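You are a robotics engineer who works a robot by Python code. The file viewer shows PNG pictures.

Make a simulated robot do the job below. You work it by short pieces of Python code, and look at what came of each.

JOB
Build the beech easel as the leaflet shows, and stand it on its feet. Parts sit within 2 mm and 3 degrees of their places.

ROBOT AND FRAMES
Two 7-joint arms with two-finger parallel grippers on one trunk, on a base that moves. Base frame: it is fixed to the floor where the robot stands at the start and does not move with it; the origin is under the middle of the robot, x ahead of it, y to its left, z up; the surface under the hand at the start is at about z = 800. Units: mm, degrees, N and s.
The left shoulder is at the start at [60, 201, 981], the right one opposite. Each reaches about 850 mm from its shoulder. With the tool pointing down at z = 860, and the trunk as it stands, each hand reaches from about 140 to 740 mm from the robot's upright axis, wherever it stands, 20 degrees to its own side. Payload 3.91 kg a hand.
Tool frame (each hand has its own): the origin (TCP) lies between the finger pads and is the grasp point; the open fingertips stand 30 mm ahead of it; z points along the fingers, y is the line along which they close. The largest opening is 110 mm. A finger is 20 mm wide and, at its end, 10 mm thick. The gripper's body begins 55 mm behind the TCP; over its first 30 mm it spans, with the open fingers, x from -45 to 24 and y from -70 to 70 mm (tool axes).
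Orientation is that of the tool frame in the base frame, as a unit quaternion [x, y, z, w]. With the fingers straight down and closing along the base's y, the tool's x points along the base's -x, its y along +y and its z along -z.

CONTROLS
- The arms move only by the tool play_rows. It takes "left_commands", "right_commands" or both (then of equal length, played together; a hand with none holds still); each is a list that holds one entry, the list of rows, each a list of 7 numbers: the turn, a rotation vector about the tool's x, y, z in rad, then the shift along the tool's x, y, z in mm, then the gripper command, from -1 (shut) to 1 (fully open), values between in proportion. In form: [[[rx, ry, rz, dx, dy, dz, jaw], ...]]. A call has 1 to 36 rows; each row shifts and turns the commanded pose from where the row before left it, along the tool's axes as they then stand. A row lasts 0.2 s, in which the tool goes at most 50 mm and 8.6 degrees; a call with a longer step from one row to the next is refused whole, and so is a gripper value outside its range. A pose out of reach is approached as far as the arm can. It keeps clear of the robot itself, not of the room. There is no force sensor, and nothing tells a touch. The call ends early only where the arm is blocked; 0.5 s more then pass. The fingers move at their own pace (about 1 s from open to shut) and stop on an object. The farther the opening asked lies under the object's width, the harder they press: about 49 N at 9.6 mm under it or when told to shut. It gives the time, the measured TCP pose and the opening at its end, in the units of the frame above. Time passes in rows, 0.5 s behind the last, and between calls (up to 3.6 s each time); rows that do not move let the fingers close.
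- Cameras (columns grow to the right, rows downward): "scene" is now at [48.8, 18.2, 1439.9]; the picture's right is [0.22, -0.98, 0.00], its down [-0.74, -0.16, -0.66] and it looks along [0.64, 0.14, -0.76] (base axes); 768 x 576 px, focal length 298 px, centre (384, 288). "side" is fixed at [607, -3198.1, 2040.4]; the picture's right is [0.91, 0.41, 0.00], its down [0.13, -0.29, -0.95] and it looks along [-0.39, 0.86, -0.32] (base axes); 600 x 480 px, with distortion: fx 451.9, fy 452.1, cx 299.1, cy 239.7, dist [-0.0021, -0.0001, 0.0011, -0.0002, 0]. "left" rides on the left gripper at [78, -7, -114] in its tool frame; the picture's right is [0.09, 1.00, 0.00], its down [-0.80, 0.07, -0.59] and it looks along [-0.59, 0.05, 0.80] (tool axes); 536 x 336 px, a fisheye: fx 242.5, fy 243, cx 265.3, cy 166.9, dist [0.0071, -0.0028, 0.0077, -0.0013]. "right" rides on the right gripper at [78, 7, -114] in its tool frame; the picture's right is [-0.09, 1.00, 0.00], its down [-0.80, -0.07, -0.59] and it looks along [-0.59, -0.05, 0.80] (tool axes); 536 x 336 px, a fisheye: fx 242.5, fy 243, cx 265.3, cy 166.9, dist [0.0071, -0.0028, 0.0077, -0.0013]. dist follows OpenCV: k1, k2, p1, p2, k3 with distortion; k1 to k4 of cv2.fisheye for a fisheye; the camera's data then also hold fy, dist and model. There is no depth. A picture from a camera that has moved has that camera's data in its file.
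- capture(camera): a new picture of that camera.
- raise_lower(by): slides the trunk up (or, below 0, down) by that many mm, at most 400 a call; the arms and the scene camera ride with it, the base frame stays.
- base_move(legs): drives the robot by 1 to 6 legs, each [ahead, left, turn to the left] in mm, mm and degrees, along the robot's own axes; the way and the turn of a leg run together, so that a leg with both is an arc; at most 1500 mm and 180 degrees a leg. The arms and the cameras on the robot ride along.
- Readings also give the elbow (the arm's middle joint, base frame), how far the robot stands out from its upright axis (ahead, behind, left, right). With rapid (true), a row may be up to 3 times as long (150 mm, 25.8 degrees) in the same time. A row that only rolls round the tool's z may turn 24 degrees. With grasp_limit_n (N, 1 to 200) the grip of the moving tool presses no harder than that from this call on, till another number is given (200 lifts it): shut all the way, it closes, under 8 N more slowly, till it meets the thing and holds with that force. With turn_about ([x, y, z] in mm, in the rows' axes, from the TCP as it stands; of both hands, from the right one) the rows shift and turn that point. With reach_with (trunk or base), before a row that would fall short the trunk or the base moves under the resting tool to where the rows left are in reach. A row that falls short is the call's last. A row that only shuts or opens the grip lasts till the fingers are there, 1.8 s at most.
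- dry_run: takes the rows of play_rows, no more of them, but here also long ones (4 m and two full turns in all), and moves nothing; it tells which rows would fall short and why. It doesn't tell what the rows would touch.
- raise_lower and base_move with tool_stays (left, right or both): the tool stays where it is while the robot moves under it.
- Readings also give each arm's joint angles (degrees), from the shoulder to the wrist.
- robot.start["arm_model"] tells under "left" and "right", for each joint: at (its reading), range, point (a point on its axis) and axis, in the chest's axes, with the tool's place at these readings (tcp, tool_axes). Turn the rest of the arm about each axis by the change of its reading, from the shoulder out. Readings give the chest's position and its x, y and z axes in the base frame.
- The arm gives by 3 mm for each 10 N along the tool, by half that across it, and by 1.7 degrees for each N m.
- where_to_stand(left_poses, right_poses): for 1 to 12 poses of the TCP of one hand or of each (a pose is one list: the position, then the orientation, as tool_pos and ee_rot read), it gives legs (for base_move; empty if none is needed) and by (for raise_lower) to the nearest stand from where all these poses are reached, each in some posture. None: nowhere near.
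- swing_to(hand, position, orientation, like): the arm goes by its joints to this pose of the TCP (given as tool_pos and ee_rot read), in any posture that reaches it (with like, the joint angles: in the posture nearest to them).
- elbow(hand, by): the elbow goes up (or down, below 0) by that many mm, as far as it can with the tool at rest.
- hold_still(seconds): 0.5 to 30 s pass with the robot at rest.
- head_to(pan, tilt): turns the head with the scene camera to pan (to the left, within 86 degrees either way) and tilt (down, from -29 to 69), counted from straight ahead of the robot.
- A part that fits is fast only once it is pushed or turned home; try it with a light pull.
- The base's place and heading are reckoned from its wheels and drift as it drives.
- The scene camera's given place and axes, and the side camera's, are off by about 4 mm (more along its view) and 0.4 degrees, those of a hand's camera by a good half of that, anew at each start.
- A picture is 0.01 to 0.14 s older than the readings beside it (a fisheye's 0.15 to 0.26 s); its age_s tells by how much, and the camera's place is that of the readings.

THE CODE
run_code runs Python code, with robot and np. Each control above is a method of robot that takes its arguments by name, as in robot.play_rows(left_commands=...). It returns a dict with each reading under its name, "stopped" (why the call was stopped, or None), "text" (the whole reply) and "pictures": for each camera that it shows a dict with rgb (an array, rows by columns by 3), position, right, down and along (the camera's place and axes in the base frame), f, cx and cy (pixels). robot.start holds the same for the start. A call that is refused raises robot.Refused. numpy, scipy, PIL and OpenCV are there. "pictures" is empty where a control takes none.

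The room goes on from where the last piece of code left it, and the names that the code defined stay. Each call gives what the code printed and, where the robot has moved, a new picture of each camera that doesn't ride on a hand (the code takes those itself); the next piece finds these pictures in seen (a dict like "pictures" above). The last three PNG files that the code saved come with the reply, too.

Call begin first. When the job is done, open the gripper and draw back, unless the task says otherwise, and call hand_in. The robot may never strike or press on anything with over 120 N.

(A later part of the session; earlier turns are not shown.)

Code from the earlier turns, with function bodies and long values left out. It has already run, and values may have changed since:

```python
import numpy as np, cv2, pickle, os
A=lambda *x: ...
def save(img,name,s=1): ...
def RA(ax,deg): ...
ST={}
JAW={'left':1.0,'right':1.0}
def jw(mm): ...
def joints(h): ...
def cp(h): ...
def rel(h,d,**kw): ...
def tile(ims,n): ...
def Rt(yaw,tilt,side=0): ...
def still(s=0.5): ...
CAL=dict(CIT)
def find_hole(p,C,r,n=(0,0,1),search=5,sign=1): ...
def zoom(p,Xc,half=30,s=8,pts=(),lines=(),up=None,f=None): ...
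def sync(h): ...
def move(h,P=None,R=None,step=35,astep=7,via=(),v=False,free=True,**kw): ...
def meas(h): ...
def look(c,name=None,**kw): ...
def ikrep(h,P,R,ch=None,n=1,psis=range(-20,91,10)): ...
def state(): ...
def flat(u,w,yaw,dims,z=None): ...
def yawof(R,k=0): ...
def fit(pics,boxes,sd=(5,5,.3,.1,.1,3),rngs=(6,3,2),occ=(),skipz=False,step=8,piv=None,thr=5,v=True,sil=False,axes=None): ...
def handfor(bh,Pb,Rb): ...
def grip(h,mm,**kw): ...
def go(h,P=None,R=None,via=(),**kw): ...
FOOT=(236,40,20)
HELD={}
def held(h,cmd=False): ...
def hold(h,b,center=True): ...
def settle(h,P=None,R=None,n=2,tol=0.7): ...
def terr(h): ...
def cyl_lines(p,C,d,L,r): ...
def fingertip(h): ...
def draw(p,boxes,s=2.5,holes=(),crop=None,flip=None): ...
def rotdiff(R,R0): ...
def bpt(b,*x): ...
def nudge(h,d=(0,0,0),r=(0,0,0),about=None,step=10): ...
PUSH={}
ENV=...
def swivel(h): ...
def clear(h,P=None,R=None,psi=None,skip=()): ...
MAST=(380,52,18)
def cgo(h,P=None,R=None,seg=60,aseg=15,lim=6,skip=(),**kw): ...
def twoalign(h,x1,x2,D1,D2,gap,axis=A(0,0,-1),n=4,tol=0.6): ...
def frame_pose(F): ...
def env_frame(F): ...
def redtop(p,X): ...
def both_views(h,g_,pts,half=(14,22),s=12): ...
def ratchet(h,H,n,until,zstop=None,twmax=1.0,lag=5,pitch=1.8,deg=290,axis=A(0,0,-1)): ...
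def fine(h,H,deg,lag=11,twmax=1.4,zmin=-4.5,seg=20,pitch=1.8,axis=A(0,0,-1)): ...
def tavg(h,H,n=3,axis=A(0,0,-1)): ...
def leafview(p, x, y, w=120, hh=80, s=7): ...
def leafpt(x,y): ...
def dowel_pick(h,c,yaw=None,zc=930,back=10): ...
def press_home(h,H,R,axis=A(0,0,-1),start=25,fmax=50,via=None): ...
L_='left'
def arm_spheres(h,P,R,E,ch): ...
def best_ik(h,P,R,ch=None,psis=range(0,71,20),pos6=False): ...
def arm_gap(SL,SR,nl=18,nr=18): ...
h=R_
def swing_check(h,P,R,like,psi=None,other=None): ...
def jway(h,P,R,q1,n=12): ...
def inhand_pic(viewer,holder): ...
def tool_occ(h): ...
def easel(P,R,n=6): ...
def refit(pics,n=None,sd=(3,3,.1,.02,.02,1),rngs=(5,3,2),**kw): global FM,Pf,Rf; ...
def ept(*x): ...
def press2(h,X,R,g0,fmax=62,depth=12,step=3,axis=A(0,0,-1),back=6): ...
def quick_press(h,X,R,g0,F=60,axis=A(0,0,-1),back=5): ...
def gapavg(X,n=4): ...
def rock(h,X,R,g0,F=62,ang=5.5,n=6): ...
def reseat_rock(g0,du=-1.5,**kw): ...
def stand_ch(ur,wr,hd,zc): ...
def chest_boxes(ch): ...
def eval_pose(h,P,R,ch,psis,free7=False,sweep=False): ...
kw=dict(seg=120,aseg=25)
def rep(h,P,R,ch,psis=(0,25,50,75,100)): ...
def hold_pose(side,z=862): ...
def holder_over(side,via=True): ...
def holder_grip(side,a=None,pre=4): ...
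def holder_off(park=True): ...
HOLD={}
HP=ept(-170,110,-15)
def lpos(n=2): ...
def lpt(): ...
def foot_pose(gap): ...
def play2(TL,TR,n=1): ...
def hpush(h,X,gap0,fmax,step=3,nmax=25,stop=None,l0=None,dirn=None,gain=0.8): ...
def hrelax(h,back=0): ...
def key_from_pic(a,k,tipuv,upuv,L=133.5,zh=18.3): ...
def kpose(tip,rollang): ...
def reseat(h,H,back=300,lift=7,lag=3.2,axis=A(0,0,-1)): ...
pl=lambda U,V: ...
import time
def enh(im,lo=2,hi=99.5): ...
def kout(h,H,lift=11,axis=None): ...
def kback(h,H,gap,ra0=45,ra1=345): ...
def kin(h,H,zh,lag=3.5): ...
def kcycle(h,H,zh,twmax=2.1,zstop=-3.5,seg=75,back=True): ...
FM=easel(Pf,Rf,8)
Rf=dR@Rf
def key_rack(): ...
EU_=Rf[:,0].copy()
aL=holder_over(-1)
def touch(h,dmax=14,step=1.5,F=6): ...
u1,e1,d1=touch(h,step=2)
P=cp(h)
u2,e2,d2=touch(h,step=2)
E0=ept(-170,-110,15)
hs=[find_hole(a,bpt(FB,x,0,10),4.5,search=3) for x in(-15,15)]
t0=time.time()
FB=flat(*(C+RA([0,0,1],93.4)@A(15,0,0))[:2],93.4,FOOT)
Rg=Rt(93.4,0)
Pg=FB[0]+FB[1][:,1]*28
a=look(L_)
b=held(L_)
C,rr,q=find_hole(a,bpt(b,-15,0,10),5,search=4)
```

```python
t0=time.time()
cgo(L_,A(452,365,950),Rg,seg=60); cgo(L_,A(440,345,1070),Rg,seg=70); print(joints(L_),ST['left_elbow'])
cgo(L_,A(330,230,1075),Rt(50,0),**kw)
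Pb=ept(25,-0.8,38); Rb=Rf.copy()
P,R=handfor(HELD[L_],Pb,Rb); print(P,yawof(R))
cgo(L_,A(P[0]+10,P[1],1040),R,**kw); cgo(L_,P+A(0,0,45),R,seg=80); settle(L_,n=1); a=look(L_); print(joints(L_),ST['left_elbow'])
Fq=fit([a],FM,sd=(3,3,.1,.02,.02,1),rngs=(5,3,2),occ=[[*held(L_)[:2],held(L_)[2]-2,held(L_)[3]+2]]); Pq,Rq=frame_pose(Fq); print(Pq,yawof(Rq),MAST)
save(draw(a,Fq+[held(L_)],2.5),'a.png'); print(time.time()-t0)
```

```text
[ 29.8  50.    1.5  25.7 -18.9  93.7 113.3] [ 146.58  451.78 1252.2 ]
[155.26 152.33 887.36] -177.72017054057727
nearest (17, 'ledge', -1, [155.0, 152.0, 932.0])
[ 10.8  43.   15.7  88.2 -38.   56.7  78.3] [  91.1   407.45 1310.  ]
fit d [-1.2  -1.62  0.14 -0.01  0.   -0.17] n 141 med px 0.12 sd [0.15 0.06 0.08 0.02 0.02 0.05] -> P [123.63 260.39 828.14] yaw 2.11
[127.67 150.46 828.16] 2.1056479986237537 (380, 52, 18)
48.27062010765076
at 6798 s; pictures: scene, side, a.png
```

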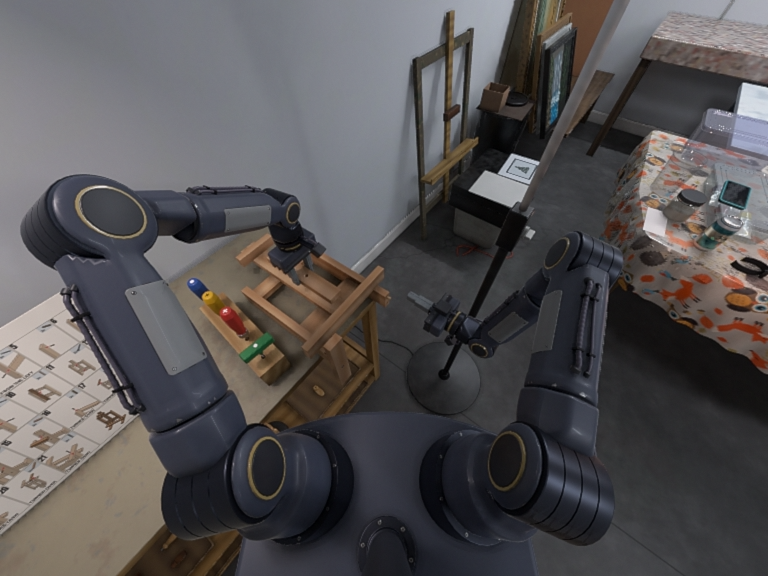

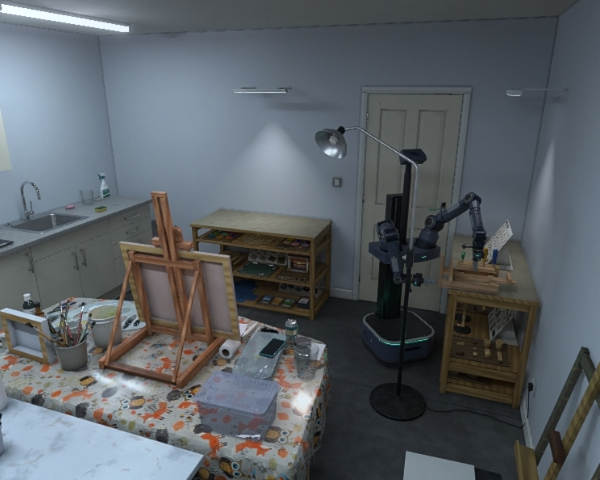

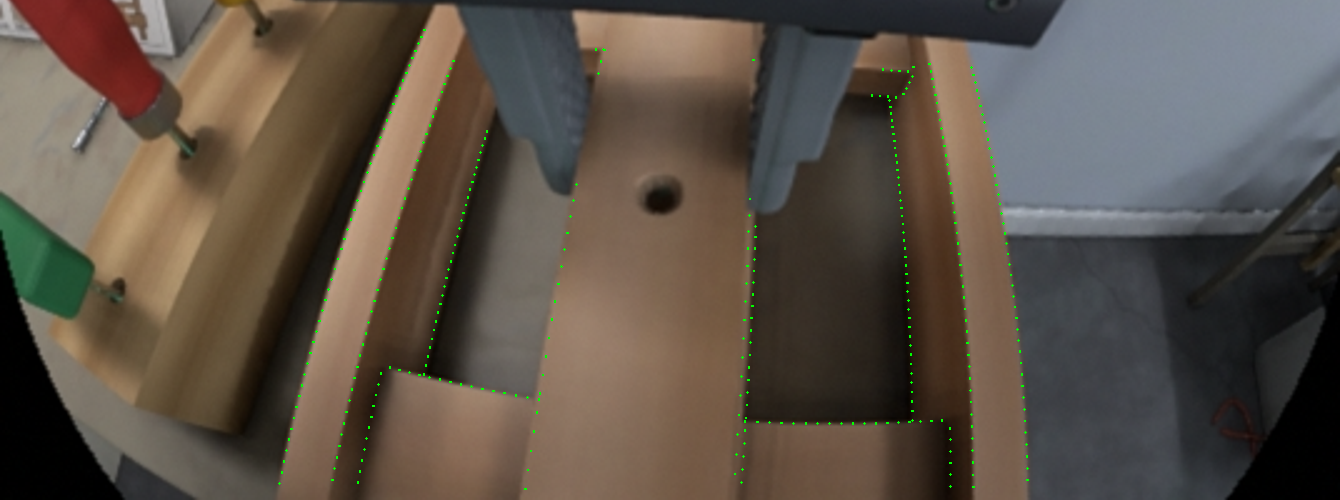

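```python
t0=time.time()
Pf=A(Pq[0],Pq[1],828); Rf=RA([0,0,1],yawof(Rq)); FM=easel(Pf,Rf,8); env_frame(FM); EU_=Rf[:,0].copy()
Pb=ept(25,-0.8,38); P,R=handfor(HELD[L_],Pb,Rf)
go(L_,P+A(0,0,8),R,step=15); go(L_,P+A(0,0,-0.6),R,step=4,free=False); still(); FB=held(L_); print('placed',FB[0],terr(L_)[0]); FB[0][2]=866; FB[1]=RA([0,0,1],yawof(FB[1]))
grip(L_,60); HELD[L_]=None; rel(L_,(0,0,55),free=False); a=look(L_)
FB=fit([a],FB,sd=(3,3,.2,.1,.1,2),rngs=(4,2)); C,rr,q=find_hole(a,bpt(FB,-15,0,10),5,search=4); print(C,FB[1].T@(C-bpt(FB,-15,0,10)),rr,q)
FB[0]=FB[0]+FB[1][:,0]*((C-bpt(FB,-15,0,10))@FB[1][:,0])
cgo(L_,A(160,170,1075),Rt(0,0),**kw); JAW[L_]=jw(46); cgo(L_,A(160,440,1075),Rt(0,0),**kw)
ENV['foot2']=FB
JAW[h]=jw(64); go(h,A(-150,30,1000),Rt(yawof(Rf),80))
Pv=bpt(FB,-15,0,0)+A(-20,0,110); Rv=Rt(yawof(FB[1]),0)
q1=swing_check(h,Pv,Rv,A(-30,70,10,50,-25,75,10),psi=25); state()
save(draw(a,[FB],2.5,holes=[C]),'a.png'); print(time.time()-t0)
```

```text
placed [153.15 151.03 865.71] [0.47 0.37 0.31]
left opening 60.6 err [ 0.95  0.6  -0.26]
fit d [-0.04  1.4   0.05  0.   -0.01 -0.11] n 38 med px 0.14 sd [3.   0.13 0.19 0.1  0.1  0.09] -> P [153.1  152.44 866.05] yaw 2.14
[138.68 150.86 876.05] [ 0.53 -1.04 -0.  ] 4.3774478295402215 0.81233287
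q [ 10.  37.  -6. 132. -70. -63.   1.] -> [-38.  74.  10.  45. -25.  77.  -3.] m38 arm (0, 'ledge', 46, np.float64(0.33)) other 159 load (999,) load-other 999 self 999 tcp [-150.  -51.  922.] [ 120.  152. 1001.]
left [ 158.77  440.77 1074.6 ] z [ 0.01  0.01 -1.  ] x [-1.    0.   -0.01] op 46.7 q [ 34.6  -4.5   7.2 111.7 -19.5  64.4  31.7] el [ -82.48  588.19 1412.4 ]
right [-148.96   31.17 1000.4 ] z [ 0.98  0.03 -0.18] x [-0.17 -0.01 -0.98] op 64.3 q [  9.7  36.6  -6.4 131.9 -70.1 -63.2   0.6] el [-442.6    25.28 1336.6 ]
robot [-344.44  430.56  -51.91] chest z 1091.8999999999996 t 6809.4
32.69159531593323
at 6809 s; pictures: scene, side, a.png
```

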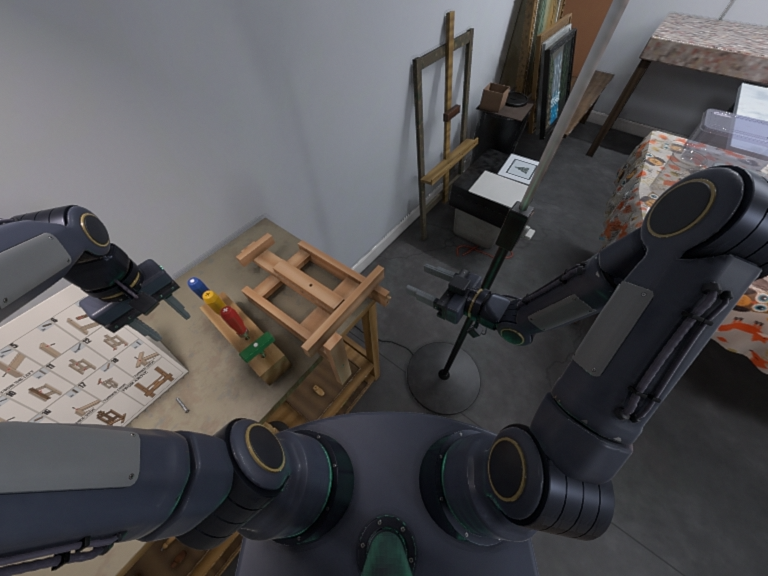

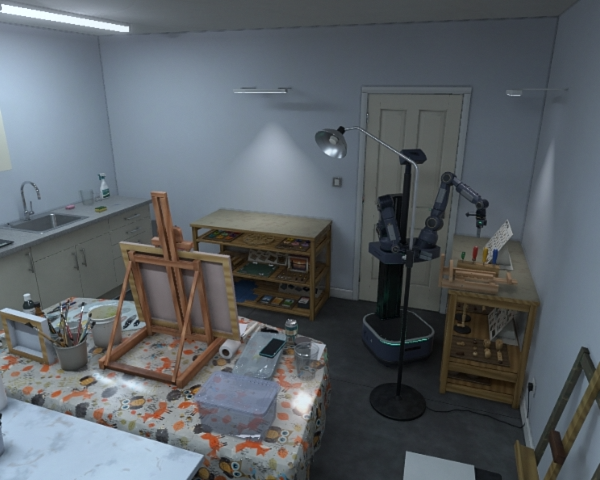

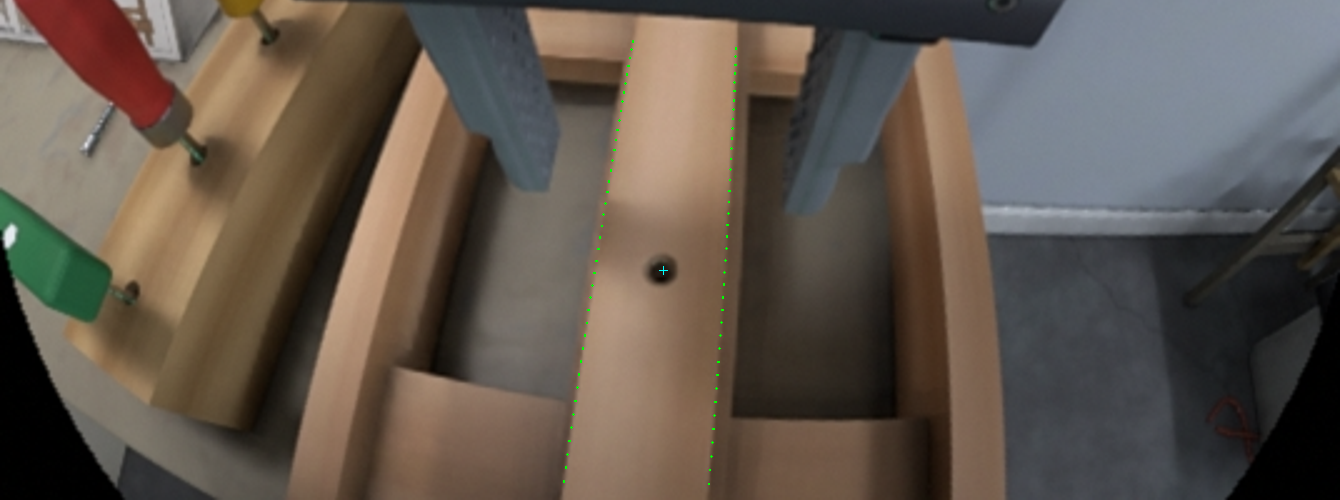

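```python
t0=time.time()
Pg=bpt(FB,15,0,22.5); print(ikrep(h,Pg,Rv,n=2),'\n',ikrep(h,Pg+A(0,0,50),Rv,n=2))
cgo(h,A(-110,80,1010),Rt(2,25),seg=60,aseg=20); print(joints(h),ST['right_elbow'],swivel(h))
cgo(h,A(60,140,1000),Rt(2,0),seg=90,aseg=20); print(joints(h),ST['right_elbow'],swivel(h))
cgo(h,Pg+A(0,0,45),Rv,seg=90); settle(h,n=1); a=look(h); print(joints(h),ST['right_elbow'],swivel(h))
FB2=fit([a],FB,sd=(.5,3,.2,.1,.1,2),rngs=(4,2)); C,rr,q=find_hole(a,bpt(FB2,-15,0,10),5,search=4); print(C,FB2[1].T@(C-bpt(FB2,-15,0,10)),rr,q)
save(draw(a,[FB2],2.5,holes=[C]),'a.png'); print(time.time()-t0)
```

```text
r m14 psi-20 [-45  97 -34  16  20  82 -14] el[-133  219 1136] | r m14 psi-10 [-44  96 -24  16  10  82 -13] el[-135  211 1138] 
 r m11 psi-20 [-46  94 -34  13  20  88 -14] el[-137  217 1154] | r m11 psi-10 [-45  93 -25  13  10  88 -13] el[-138  210 1156]
[ -57.    31.1  -43.1  117.4 -144.7  -28.7  114.8] [-376.05  206.16 1414.9 ] -1.29324495266073
[ -66.4   73.4  -57.5   65.  -140.7  -74.9  144.3] [-190.74  306.97 1286.9 ] -37.97849713425775
right cmd [168.62 153.02 933.55] err [-0.54  3.36  1.65] [-0.   -0.    0.19] open 64.3
[ -49.1   94.5  -55.9   18.8 -137.9  -86.6  161.5] [-133.8   239.64 1155.3 ] -42.58287813043843
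fit d [ 0.   -1.41  0.09 -0.    0.    0.02] n 35 med px 0.12 sd [0.5  0.07 0.2  0.1  0.1  0.08] -> P [153.63 151.05 866.14] yaw 2.16
[139.37 150.01 876.14] [ 0.71 -0.5  -0.  ] 4.4650761576191345 0.8174468
20.19958472251892
at 6821 s; pictures: scene, side, a.png
```

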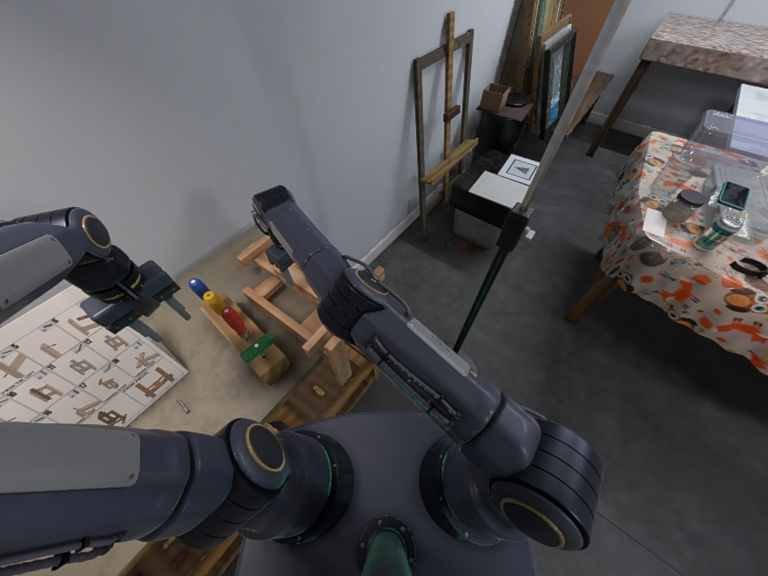

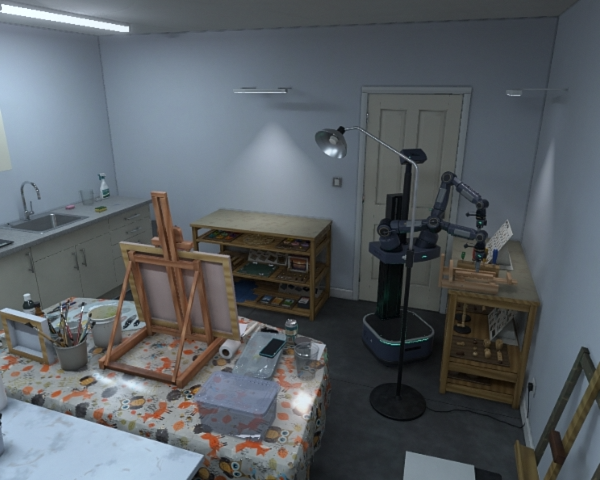

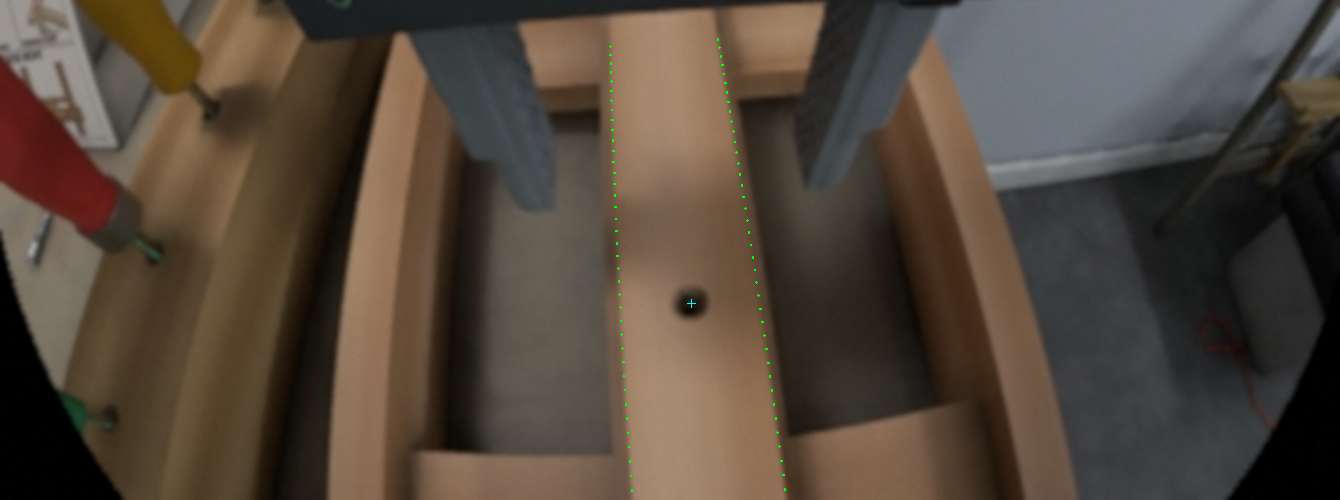

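```python
t0=time.time()
FB=FB2; FB[0]=FB[0]+FB[1][:,0]*0.6; FB[0][2]=866
Pg=bpt(FB,15,0,23); Rv=Rt(yawof(FB[1]),0); ENV.pop('foot2',None)
go(h,Pg+A(0,0,12),Rv,step=15); settle(h,n=1); go(h,Pg,Rv,step=6,free=False); still(); print(terr(h))
grip(h,46); grip(h,0); hold(h,FB)
rel(h,(-8,0,40),step=15,free=False); a=look(h)
b=held(h); C,rr,q=find_hole(a,bpt(b,-15,0,10),5,search=4); print(b[1].T@(C-bpt(b,-15,0,10)),rr,q)
b2=fit([a],b,sd=(.3,2,1,.1,.1,2),rngs=(4,2)); print(b[1].T@(b2[0]-b[0]),HELD[h])
save(draw(a,[b],2.5,holes=[C]),'a.png'); print(time.time()-t0)
```

```text
(array([-0.61, -0.65, -0.13]), array([-0.18, -0.23, -0.28]))
right opening 46.5 err [-0.61 -0.63 -0.7 ]
right opening 39.6 err [ 0.9  -0.67  0.2 ]
in hand [15.68 -0.   23.11] y was 0.69
[-0.7  -0.74 -0.  ] 4.156495756397933 0.7667326
fit d [-0.    0.44  2.19 -0.   -0.    0.07] n 18 med px 0.14 sd [0.3  0.12 0.42 0.1  0.1  0.16] -> P [144.45 151.12 909.47] yaw 1.95
[0.01 0.44 2.19] [array([15.68, -0.  , 23.11]), array([[-1.,  0., -0.],
       [ 0.,  1., -0.],
       [ 0., -0., -1.]]), array([-118.,  -20.,  -10.]), array([118.,  20.,  10.])]
27.891553163528442
at 6829 s; pictures: scene, side, a.png
```

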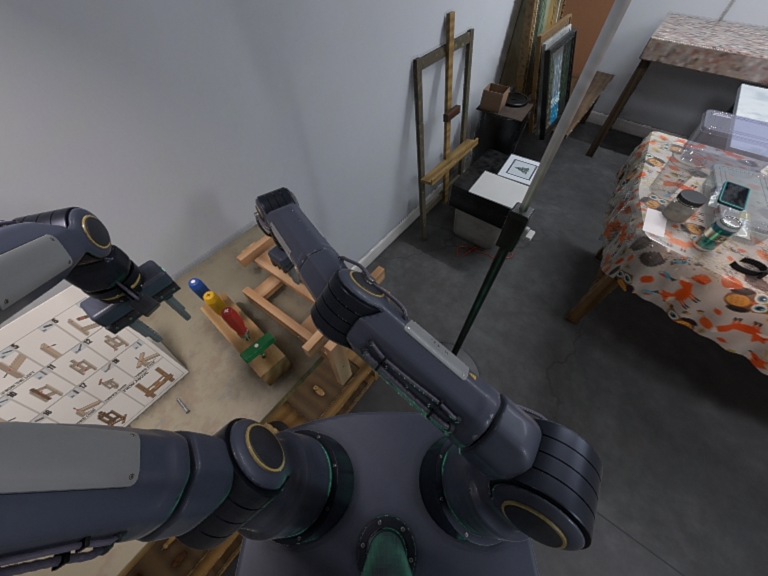

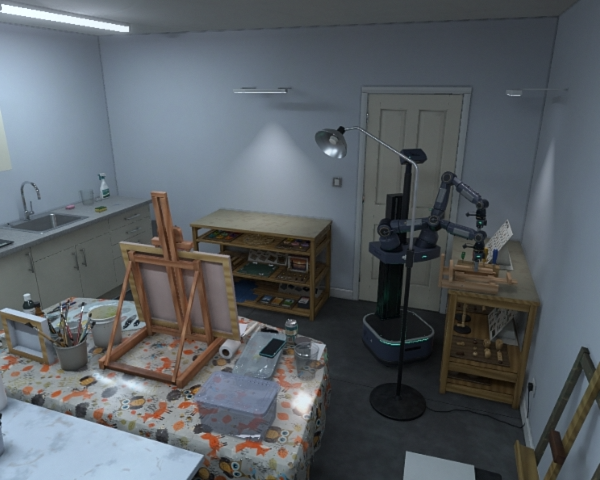

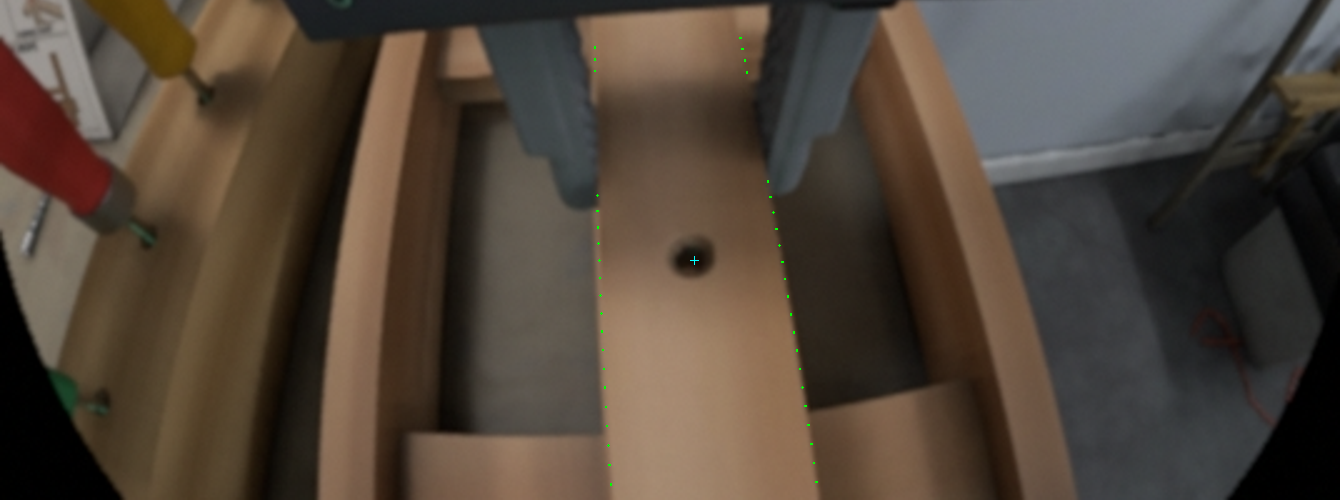

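```python
t0=time.time()
HELD[h][0][0]+=0.3
cgo(h,A(60,140,1010),Rt(2,0),seg=90,aseg=20)
cgo(h,A(-110,80,1020),Rt(2,25),seg=90,aseg=20); print(joints(h),ST['right_elbow'],swivel(h))
cgo(h,A(-150,30,1000),Rt(2,80),seg=60,aseg=20); print(joints(h),ST['right_elbow'],swivel(h))
def footB_pose(gap,side=0):
    Z=np.stack([Rf[:,2],Rf[:,1],-Rf[:,0]],1); return handfor(HELD[h],ept(-180-gap,-110+side,0),Z)
P,R=footB_pose(45,-50); cgo(h,P,R,seg=70); print(joints(h),ST['right_elbow'],swivel(h),clear(h))
aL=holder_over(-1); holder_grip(-1,aL); print(joints(L_),ST['left_elbow'])
P,R=footB_pose(22,-58); cgo(h,P,R); settle(h,n=1); a=look(h); print(joints(h),ST['right_elbow'],swivel(h),clear(h))
b=held(h); Fq=fit([a],FM,sd=(3,3,.5,.02,.02,1),rngs=(5,3,2),occ=[[b[0],b[1],b[2]-2,b[3]+2]]); Pq,Rq=frame_pose(Fq); print(Pq,yawof(Rq))
HP=Pq+Rq@A(-170,-110,-15); C,rr,q=find_hole(a,HP,2.5,n=EU_,search=4); print('pilot',C,C-HP,rr,q)
E0=Pq+Rq@A(-170,-110,15)
save(enh(zoom(a,(HP+E0)/2,(35,40),8,pts=[C,HP,E0,E0-EU_*10])),'a.png'); save(draw(a,Fq+[b],2.5),'b.png'); print(time.time()-t0)
```

```text
Traceback (most recent call last):
  File "code366", line 3, in <module>
    cgo(h,A(60,140,1010),Rt(2,0),seg=90,aseg=20)
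    ~~~^^^^^^^^^^^^^^^^^^^^^^^^^^^^^^^^^^^^^^^^^
  File "code137", line 21, in cgo
    if ws[0]<lim: raise RuntimeError('would come too near: %s'%(ws,))
                  ^^^^^^^^^^^^^^^^^^^^^^^^^^^^^^^^^^^^^^^^^^^^^^^^^^^
RuntimeError: would come too near: (2, 'ledge', -1, [154.0, 151.0, 935.0])
at 6829 s; pictures: scene, side
```

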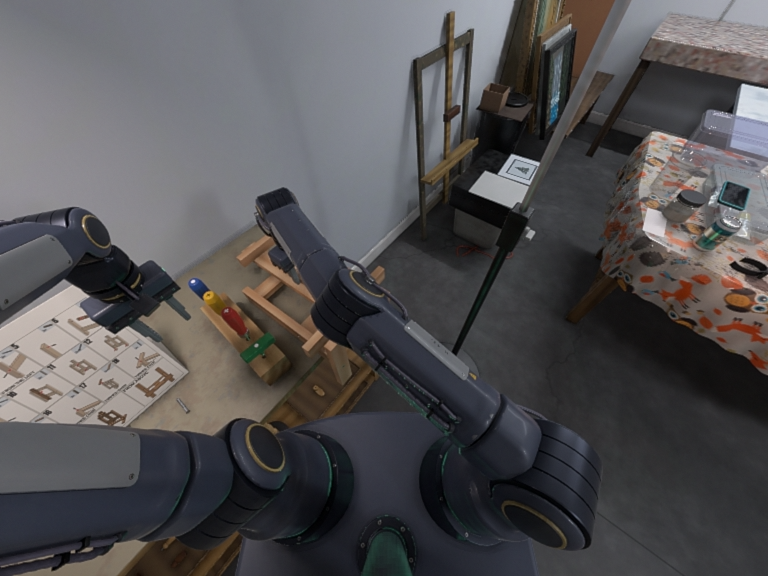

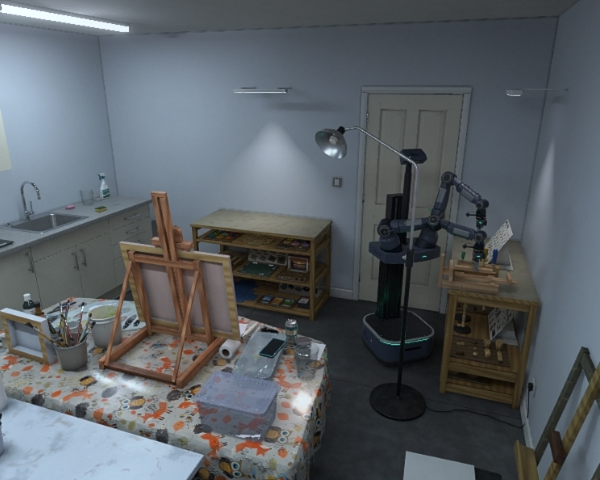

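```python
t0=time.time()
cgo(h,cp(h)+A(0,0,30),step=15)
cgo(h,A(60,140,1010),Rt(2,0),seg=90,aseg=20)
cgo(h,A(-110,80,1020),Rt(2,25),seg=90,aseg=20); print(joints(h),ST['right_elbow'],swivel(h))
cgo(h,A(-150,30,1000),Rt(2,80),seg=60,aseg=20); print(joints(h),ST['right_elbow'],swivel(h))
def footB_pose(gap,side=0):
    Z=np.stack([Rf[:,2],Rf[:,1],-Rf[:,0]],1); return handfor(HELD[h],ept(-180-gap,-110+side,0),Z)
P,R=footB_pose(45,-50); cgo(h,P,R,seg=70); print(joints(h),ST['right_elbow'],swivel(h),clear(h))
aL=holder_over(-1); holder_grip(-1,aL); print(joints(L_),ST['left_elbow'])
P,R=footB_pose(22,-58); cgo(h,P,R); settle(h,n=1); a=look(h); print(joints(h),ST['right_elbow'],swivel(h),clear(h))
b=held(h); Fq=fit([a],FM,sd=(3,3,.5,.02,.02,1),rngs=(5,3,2),occ=[[b[0],b[1],b[2]-2,b[3]+2]]); Pq,Rq=frame_pose(Fq); print(Pq,yawof(Rq))
HP=Pq+Rq@A(-170,-110,-15); C,rr,q=find_hole(a,HP,2.5,n=EU_,search=4); print('pilot',C,C-HP,rr,q)
E0=Pq+Rq@A(-170,-110,15)
save(enh(zoom(a,(HP+E0)/2,(35,40),8,pts=[C,HP,E0,E0-EU_*10])),'a.png'); save(draw(a,Fq+[b],2.5),'b.png'); print(time.time()-t0)
```

```text
nearest (11, 'ledge', -1, [161.0, 152.0, 939.0])
[ -69.8   38.   -61.2  116.7 -129.3  -38.3  102.7] [-350.95  261.18 1412.7 ] -13.811487453784418
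[-12.5  42.8 -32.8 131.3 -67.  -79.6   6.7] [-358.99   59.51 1343.4 ] -1.7429265451582898
[  4.5  77.  -23.  103.1 -63.2 -93.6  -1.2] [-303.84  -30.54 1159.1 ] -2.512392691813295 [(47, 'stileB', 46), (79, 'lamp', 21), (87, 'ledge', 46)]
fit d [ 0.34  1.11  0.71 -0.24 -0.   -0.16] n 167 med px 0.28 sd [0.14 0.08 0.1  0.05 0.02 0.05] -> P [123.97 261.5  828.71] yaw 1.94
left opening 25.5 err [0.6  0.41 0.2 ]
left opening 19.3 err [-0.21 -0.72  0.1 ]
holder 19.3 (array([ 0.36, -0.85,  3.68]), array([ 0.13, -0.13,  0.15]))
[  3.8  64.9  16.   63.5 -40.7  60.9  80.5] [  95.94  310.26 1219.1 ]
[  2.4  77.4 -22.1 100.4 -60.8 -91.3   1.1] [-291.38  -23.51 1156.2 ] -2.141440111369169 [(30, 'stileB', 46), (64, 'ledge', 46), (76, 'lamp', 21)]
fit d [ 1.59  0.93  0.28 -0.06  0.01  0.11] n 261 med px 0.43 sd [0.15 0.26 0.1  0.03 0.02 0.07] -> P [125.22 261.32 828.28] yaw 2.22
[129.48 151.4  828.4 ] 2.216753785069439
pilot [-36.14  34.82 813.63] [ 0.   -0.07  0.08] 1.877053202016163 0.87268937
134.74424719810486
at 6859 s; pictures: scene, side, a.png, b.png
```

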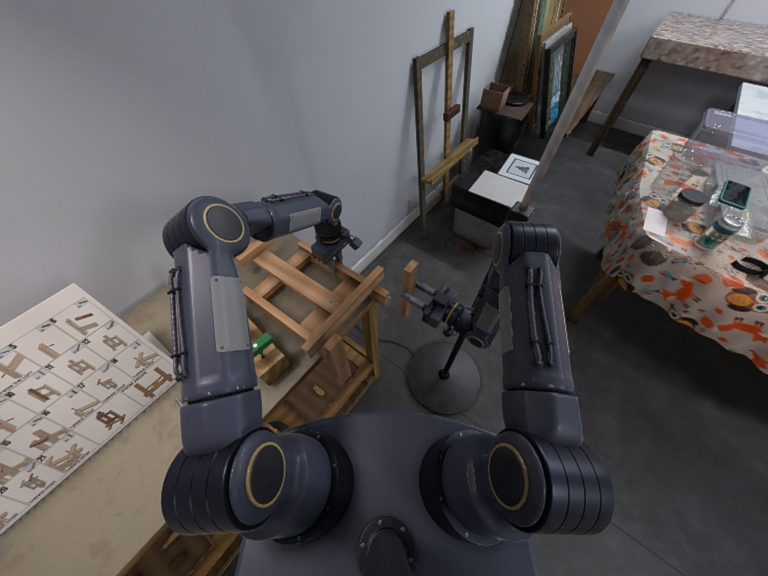

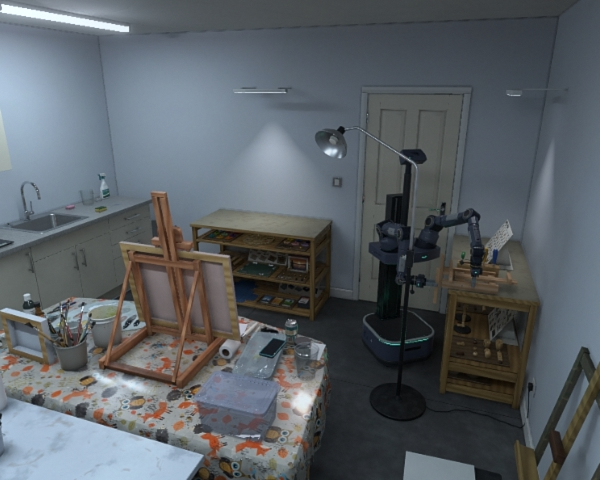

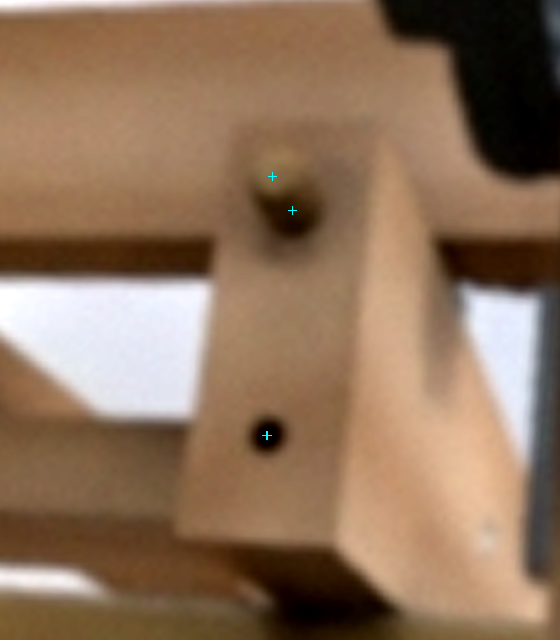

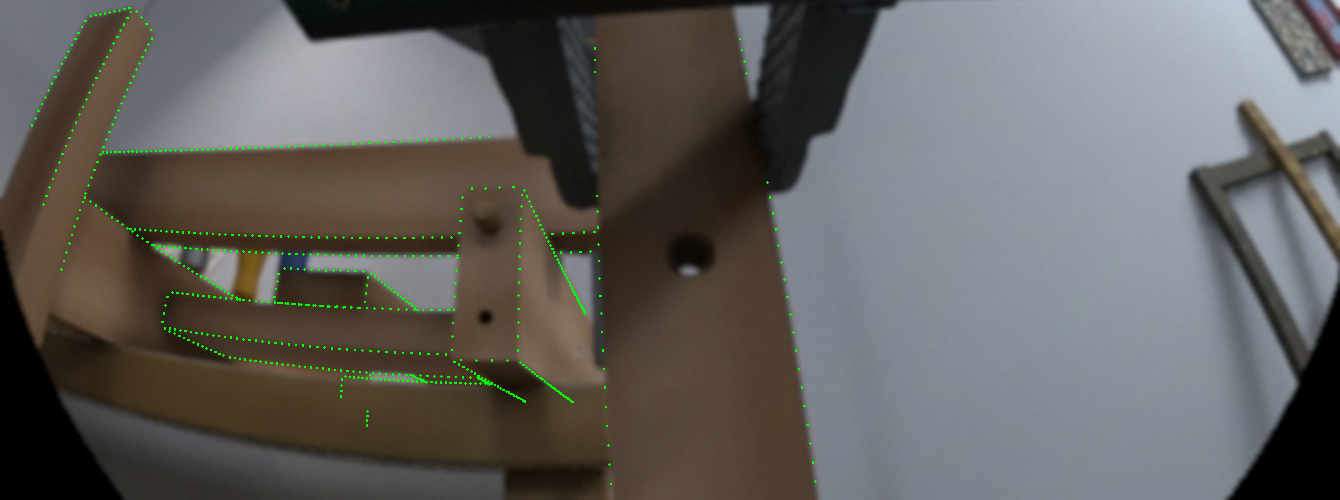

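```python
t0=time.time()
Pf=A(Pq[0],Pq[1],828.3); Rf=RA([0,0,1],yawof(Rq)); FM=easel(Pf,Rf,8); env_frame(FM); EU_=Rf[:,0].copy()
go(h,*footB_pose(20,0),step=20); go(h,*footB_pose(13,0),step=6); settle(h,n=1)
twoalign(h,(95,0,-10),(-65,0,-10),ept(-170,-110,95),ept(-170,-110,-65),13,axis=EU_,n=3)
b=held(h); X=bpt(b,15,0,-10); g=(ept(-170,-110,15)-X)@EU_; l0=lpt(); print(X-ept(-170,-110,15),rotdiff(b[1],easel(Pf,Rf,9)[8][1]))
g,F=hpush(h,X,g,22,step=2.5,nmax=10,dirn=EU_); print(g,F)
a=look(h,free=False); save(draw(a,FM+[held(h)],2.5),'a.png'); print(time.time()-t0)
```

```text
e [1.04 0.17 0.77] [ 0.73 -0.26  0.77]
  e [-1.67 -0.51 -0.82] [-1.2   0.2  -0.82]
  e [-0.54  0.4  -0.15] [ 0.    0.86 -0.15]
[-12.78   0.21   0.5 ] [-0.07  0.31 -0.16]
hpush 10.9:2N(-0.0/0) 9.8:7N(-0.1/0) 7.1:6N(-0.0/0) 6.1:11N(0.0/0) 4.9:15N(0.1/0) 3.8:16N(1.0/0) 3.4:18N(2.5/1) 2.3:23N(2.5/3) | lat [-0.98 -1.76] rot [ 0.11 -0.07  0.17]
2.338188506218194 23.594999924480035
143.4213306903839
at 6877 s; pictures: scene, side, a.png
```

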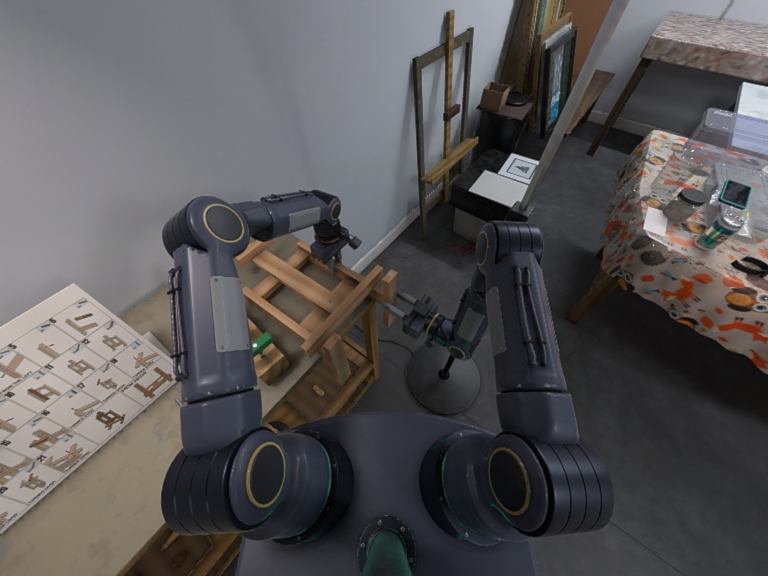

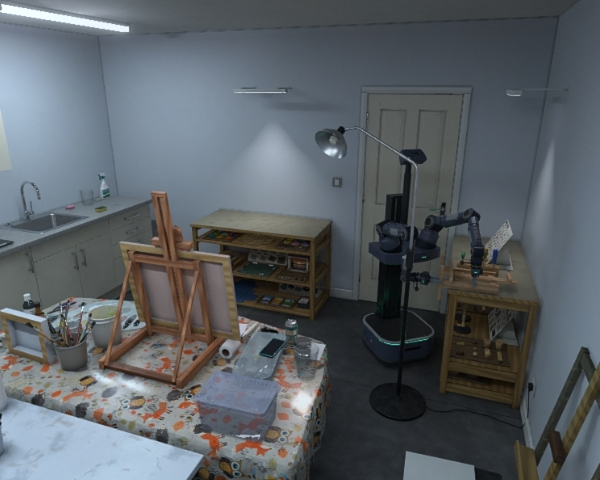

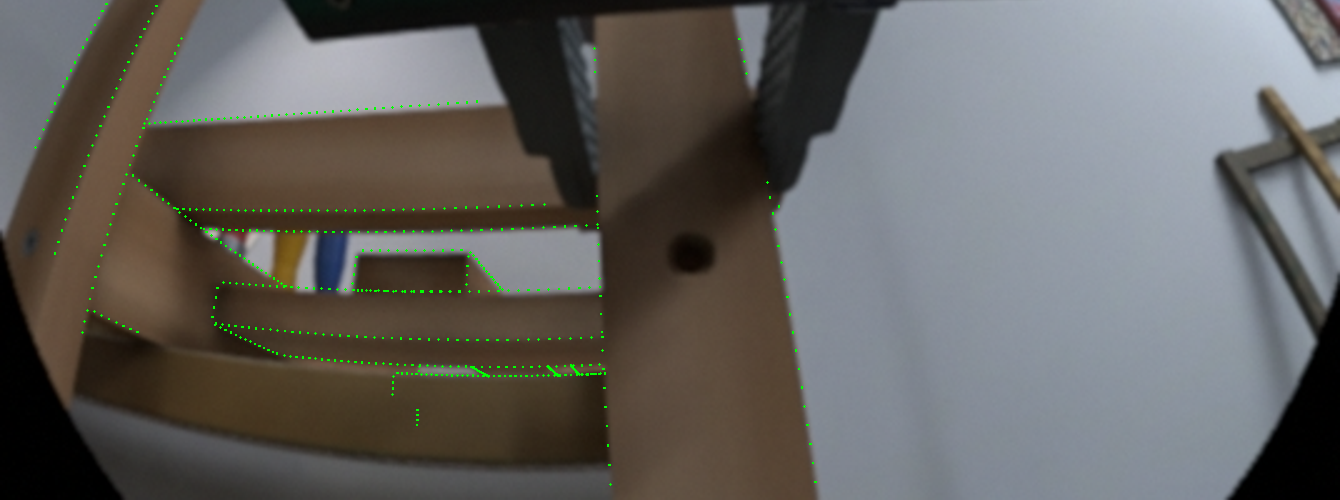

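```python
t0=time.time()
P1=dict(PUSH); b=held(h); X=bpt(b,15,0,-10); l1=lpt()
g,F=hpush(h,X,g,21,step=2.5,nmax=6,dirn=EU_)
dl=(lpt()-l0)@EU_; Pm,Rm=meas(h); print('dl',dl)
Pr=P1['P0']+EU_*((Pm-P1['P0'])@EU_-0.5)
play2((P1['PL']+EU_*max(dl-1,0),P1['RL']),(Pr,P1['R0']),n=5); still(); print(terr(h),terr(L_))
a=look(h,free=False); b=held(h)
Fq=fit([a],FM,sd=(4,3,.5,.02,.02,1),rngs=(6,3,2),occ=[[b[0],b[1],b[2]-2,b[3]+2]]); Pq,Rq=frame_pose(Fq); tg=easel(Pq,Rq,9)[8]
print(Pq,yawof(Rq),'foot vs place',Rq.T@(b[0]-tg[0]),Rq.T@rotdiff(b[1],tg[1]))
save(draw(a,Fq+[b],2.5),'a.png'); print(time.time()-t0)
```

```text
hpush 1.9:6N(0.2/0) 1.6:9N(1.5/0) 1.4:13N(2.4/1) 1.8:18N(4.0/3) 0.3:21N(3.9/5) | lat [-0.07  0.22] rot [0.04 0.03 0.31]
dl 6.405362455188238
(array([-0.03, -0.19,  0.77]), array([0.19, 0.13, 0.11])) (array([1.04, 1.17, 4.68]), array([ 0.48, -1.43,  0.57]))
fit d [ 4.68  2.88  1.88 -0.01  0.    0.23] n 210 med px 0.41 sd [0.23 0.3  0.11 0.02 0.02 0.1 ] -> P [129.91 264.2  830.18] yaw 2.44
[134.6 154.3 830.2] 2.4423205855285164 foot vs place [-0.21 -2.46 -1.05] [ 0.01  0.33 -0.11]
106.75893640518188
at 6884 s; pictures: scene, side, a.png
```

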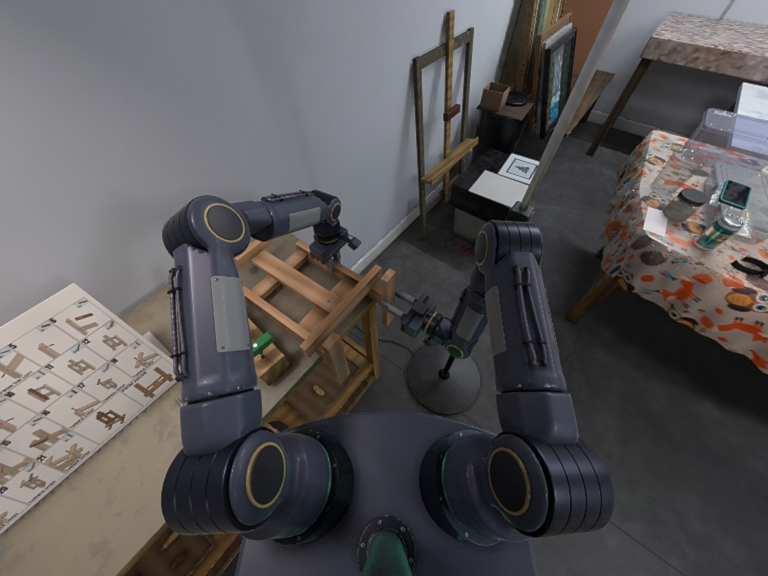

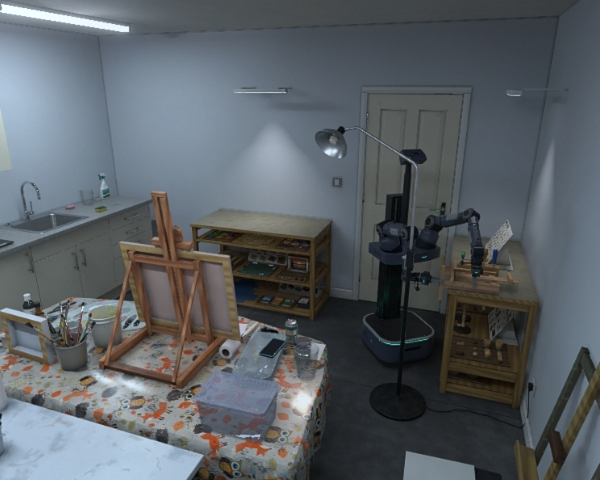

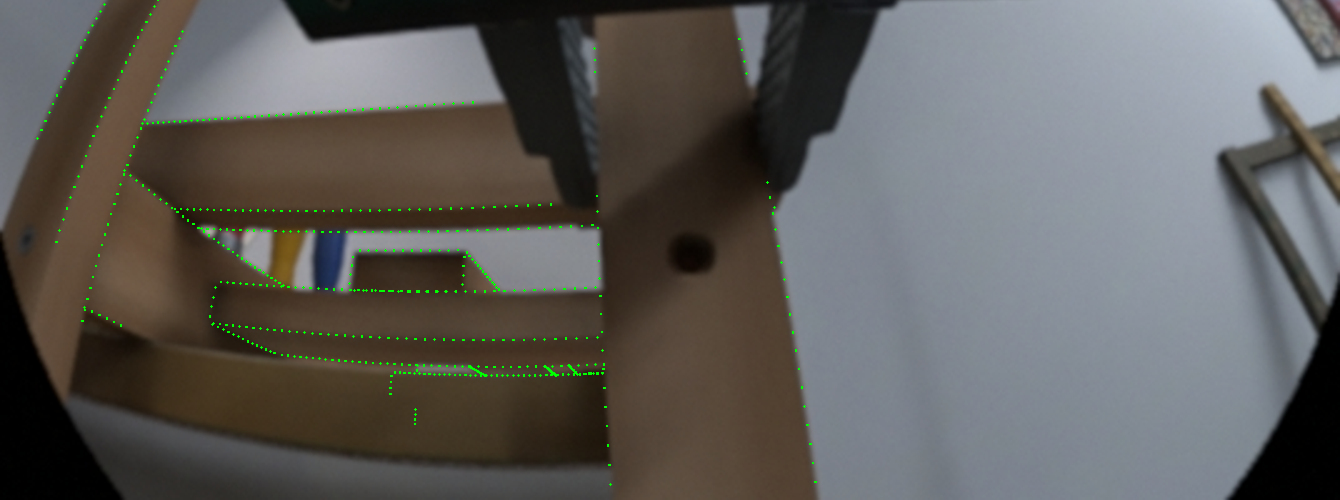

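```python
t0=time.time()
FBh=held(h); grip(h,66); HELD[h]=None
move(h,cp(h)-EU_*45,free=False,step=20); sync(h)
Pf=A(Pq[0],Pq[1],828); Rf=RA([0,0,1],yawof(Rq)); FM=easel(Pf,Rf,9); env_frame(FM); EU_=Rf[:,0].copy()
# camera on the screw hole's axis
R=Rt(yawof(Rf),72); P=ept(-190,-110,-15)-EU_*190-R@CAL[h][0]; print(P,clear(h,P,R))
cgo(h,P,R); a=look(h)
R=Rt(yawof(Rf)+22,60); X=ept(-170,-120,5); P2=A(-125,-45,880); print(clear(h,P2,R)); cgo(h,P2,R); b=look(h); print(joints(h),ST['right_elbow'],clear(h))
refit([a,b],9,sd=(3,3,.3,.02,.02,1))
oc=[[x[0],x[1],x[2]-1,x[3]+1] for x in FM[:8]]
ft=fit([a,b],FM[8],sd=(2,2,2,3,2,2),rngs=(4,2),occ=oc); print('foot rel',Rf.T@(ft[0]-FM[8][0]),Rf.T@rotdiff(ft[1],FM[8][1]))
save(tile([enh(zoom(a,ept(-190,-110,-15),(25,30),10,pts=[ept(-190,-110,-15)])),enh(zoom(b,X,(45,40),7.5,up=(0,0,1)))],2),'a.png'); save(tile([draw(p,FM,1.8) for p in(a,b)],2),'b.png'); print(time.time()-t0)
```

```text
right opening 65.5 err [-0.17  0.32  0.37]
[-108.28   26.7   850.53] [(29, 'footB', 46), (52, 'stileB', 46), (88, 'ledge', 46)]
[(12, 'lamp', 15), (67, 'footB', 46), (89, 'stileB', 46)]
nearest (12, 'lamp', 15, [-125.0, -45.0, 880.0])
[-10.7  62.3 -39.5  97.7 -92.  -74.   24.8] [-285.37   25.56 1259.2 ] [(14, 'lamp', 15), (67, 'footB', 46), (89, 'stileB', 46)]
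fit d [-2.05 -1.96 -0.44  0.06 -0.    0.23] n 537 med px 0.37 sd [0.1  0.13 0.07 0.02 0.02 0.03] -> P [127.85 262.24 827.56] yaw 2.67
easel [132.97 152.36 828.  ] yaw 2.67
fit d [-0.63 -0.33 -0.03  0.1  -0.03 -1.16] n 88 med px 0.16 sd [0.21 0.1  2.   0.1  0.23 0.43] -> P [-42.34  33.77 827.97] yaw -106.90
foot rel [-0.64 -0.3  -0.03] [ 0.09 -0.03 -1.16]
37.246026039123535
at 6890 s; pictures: scene, side, a.png, b.png
```

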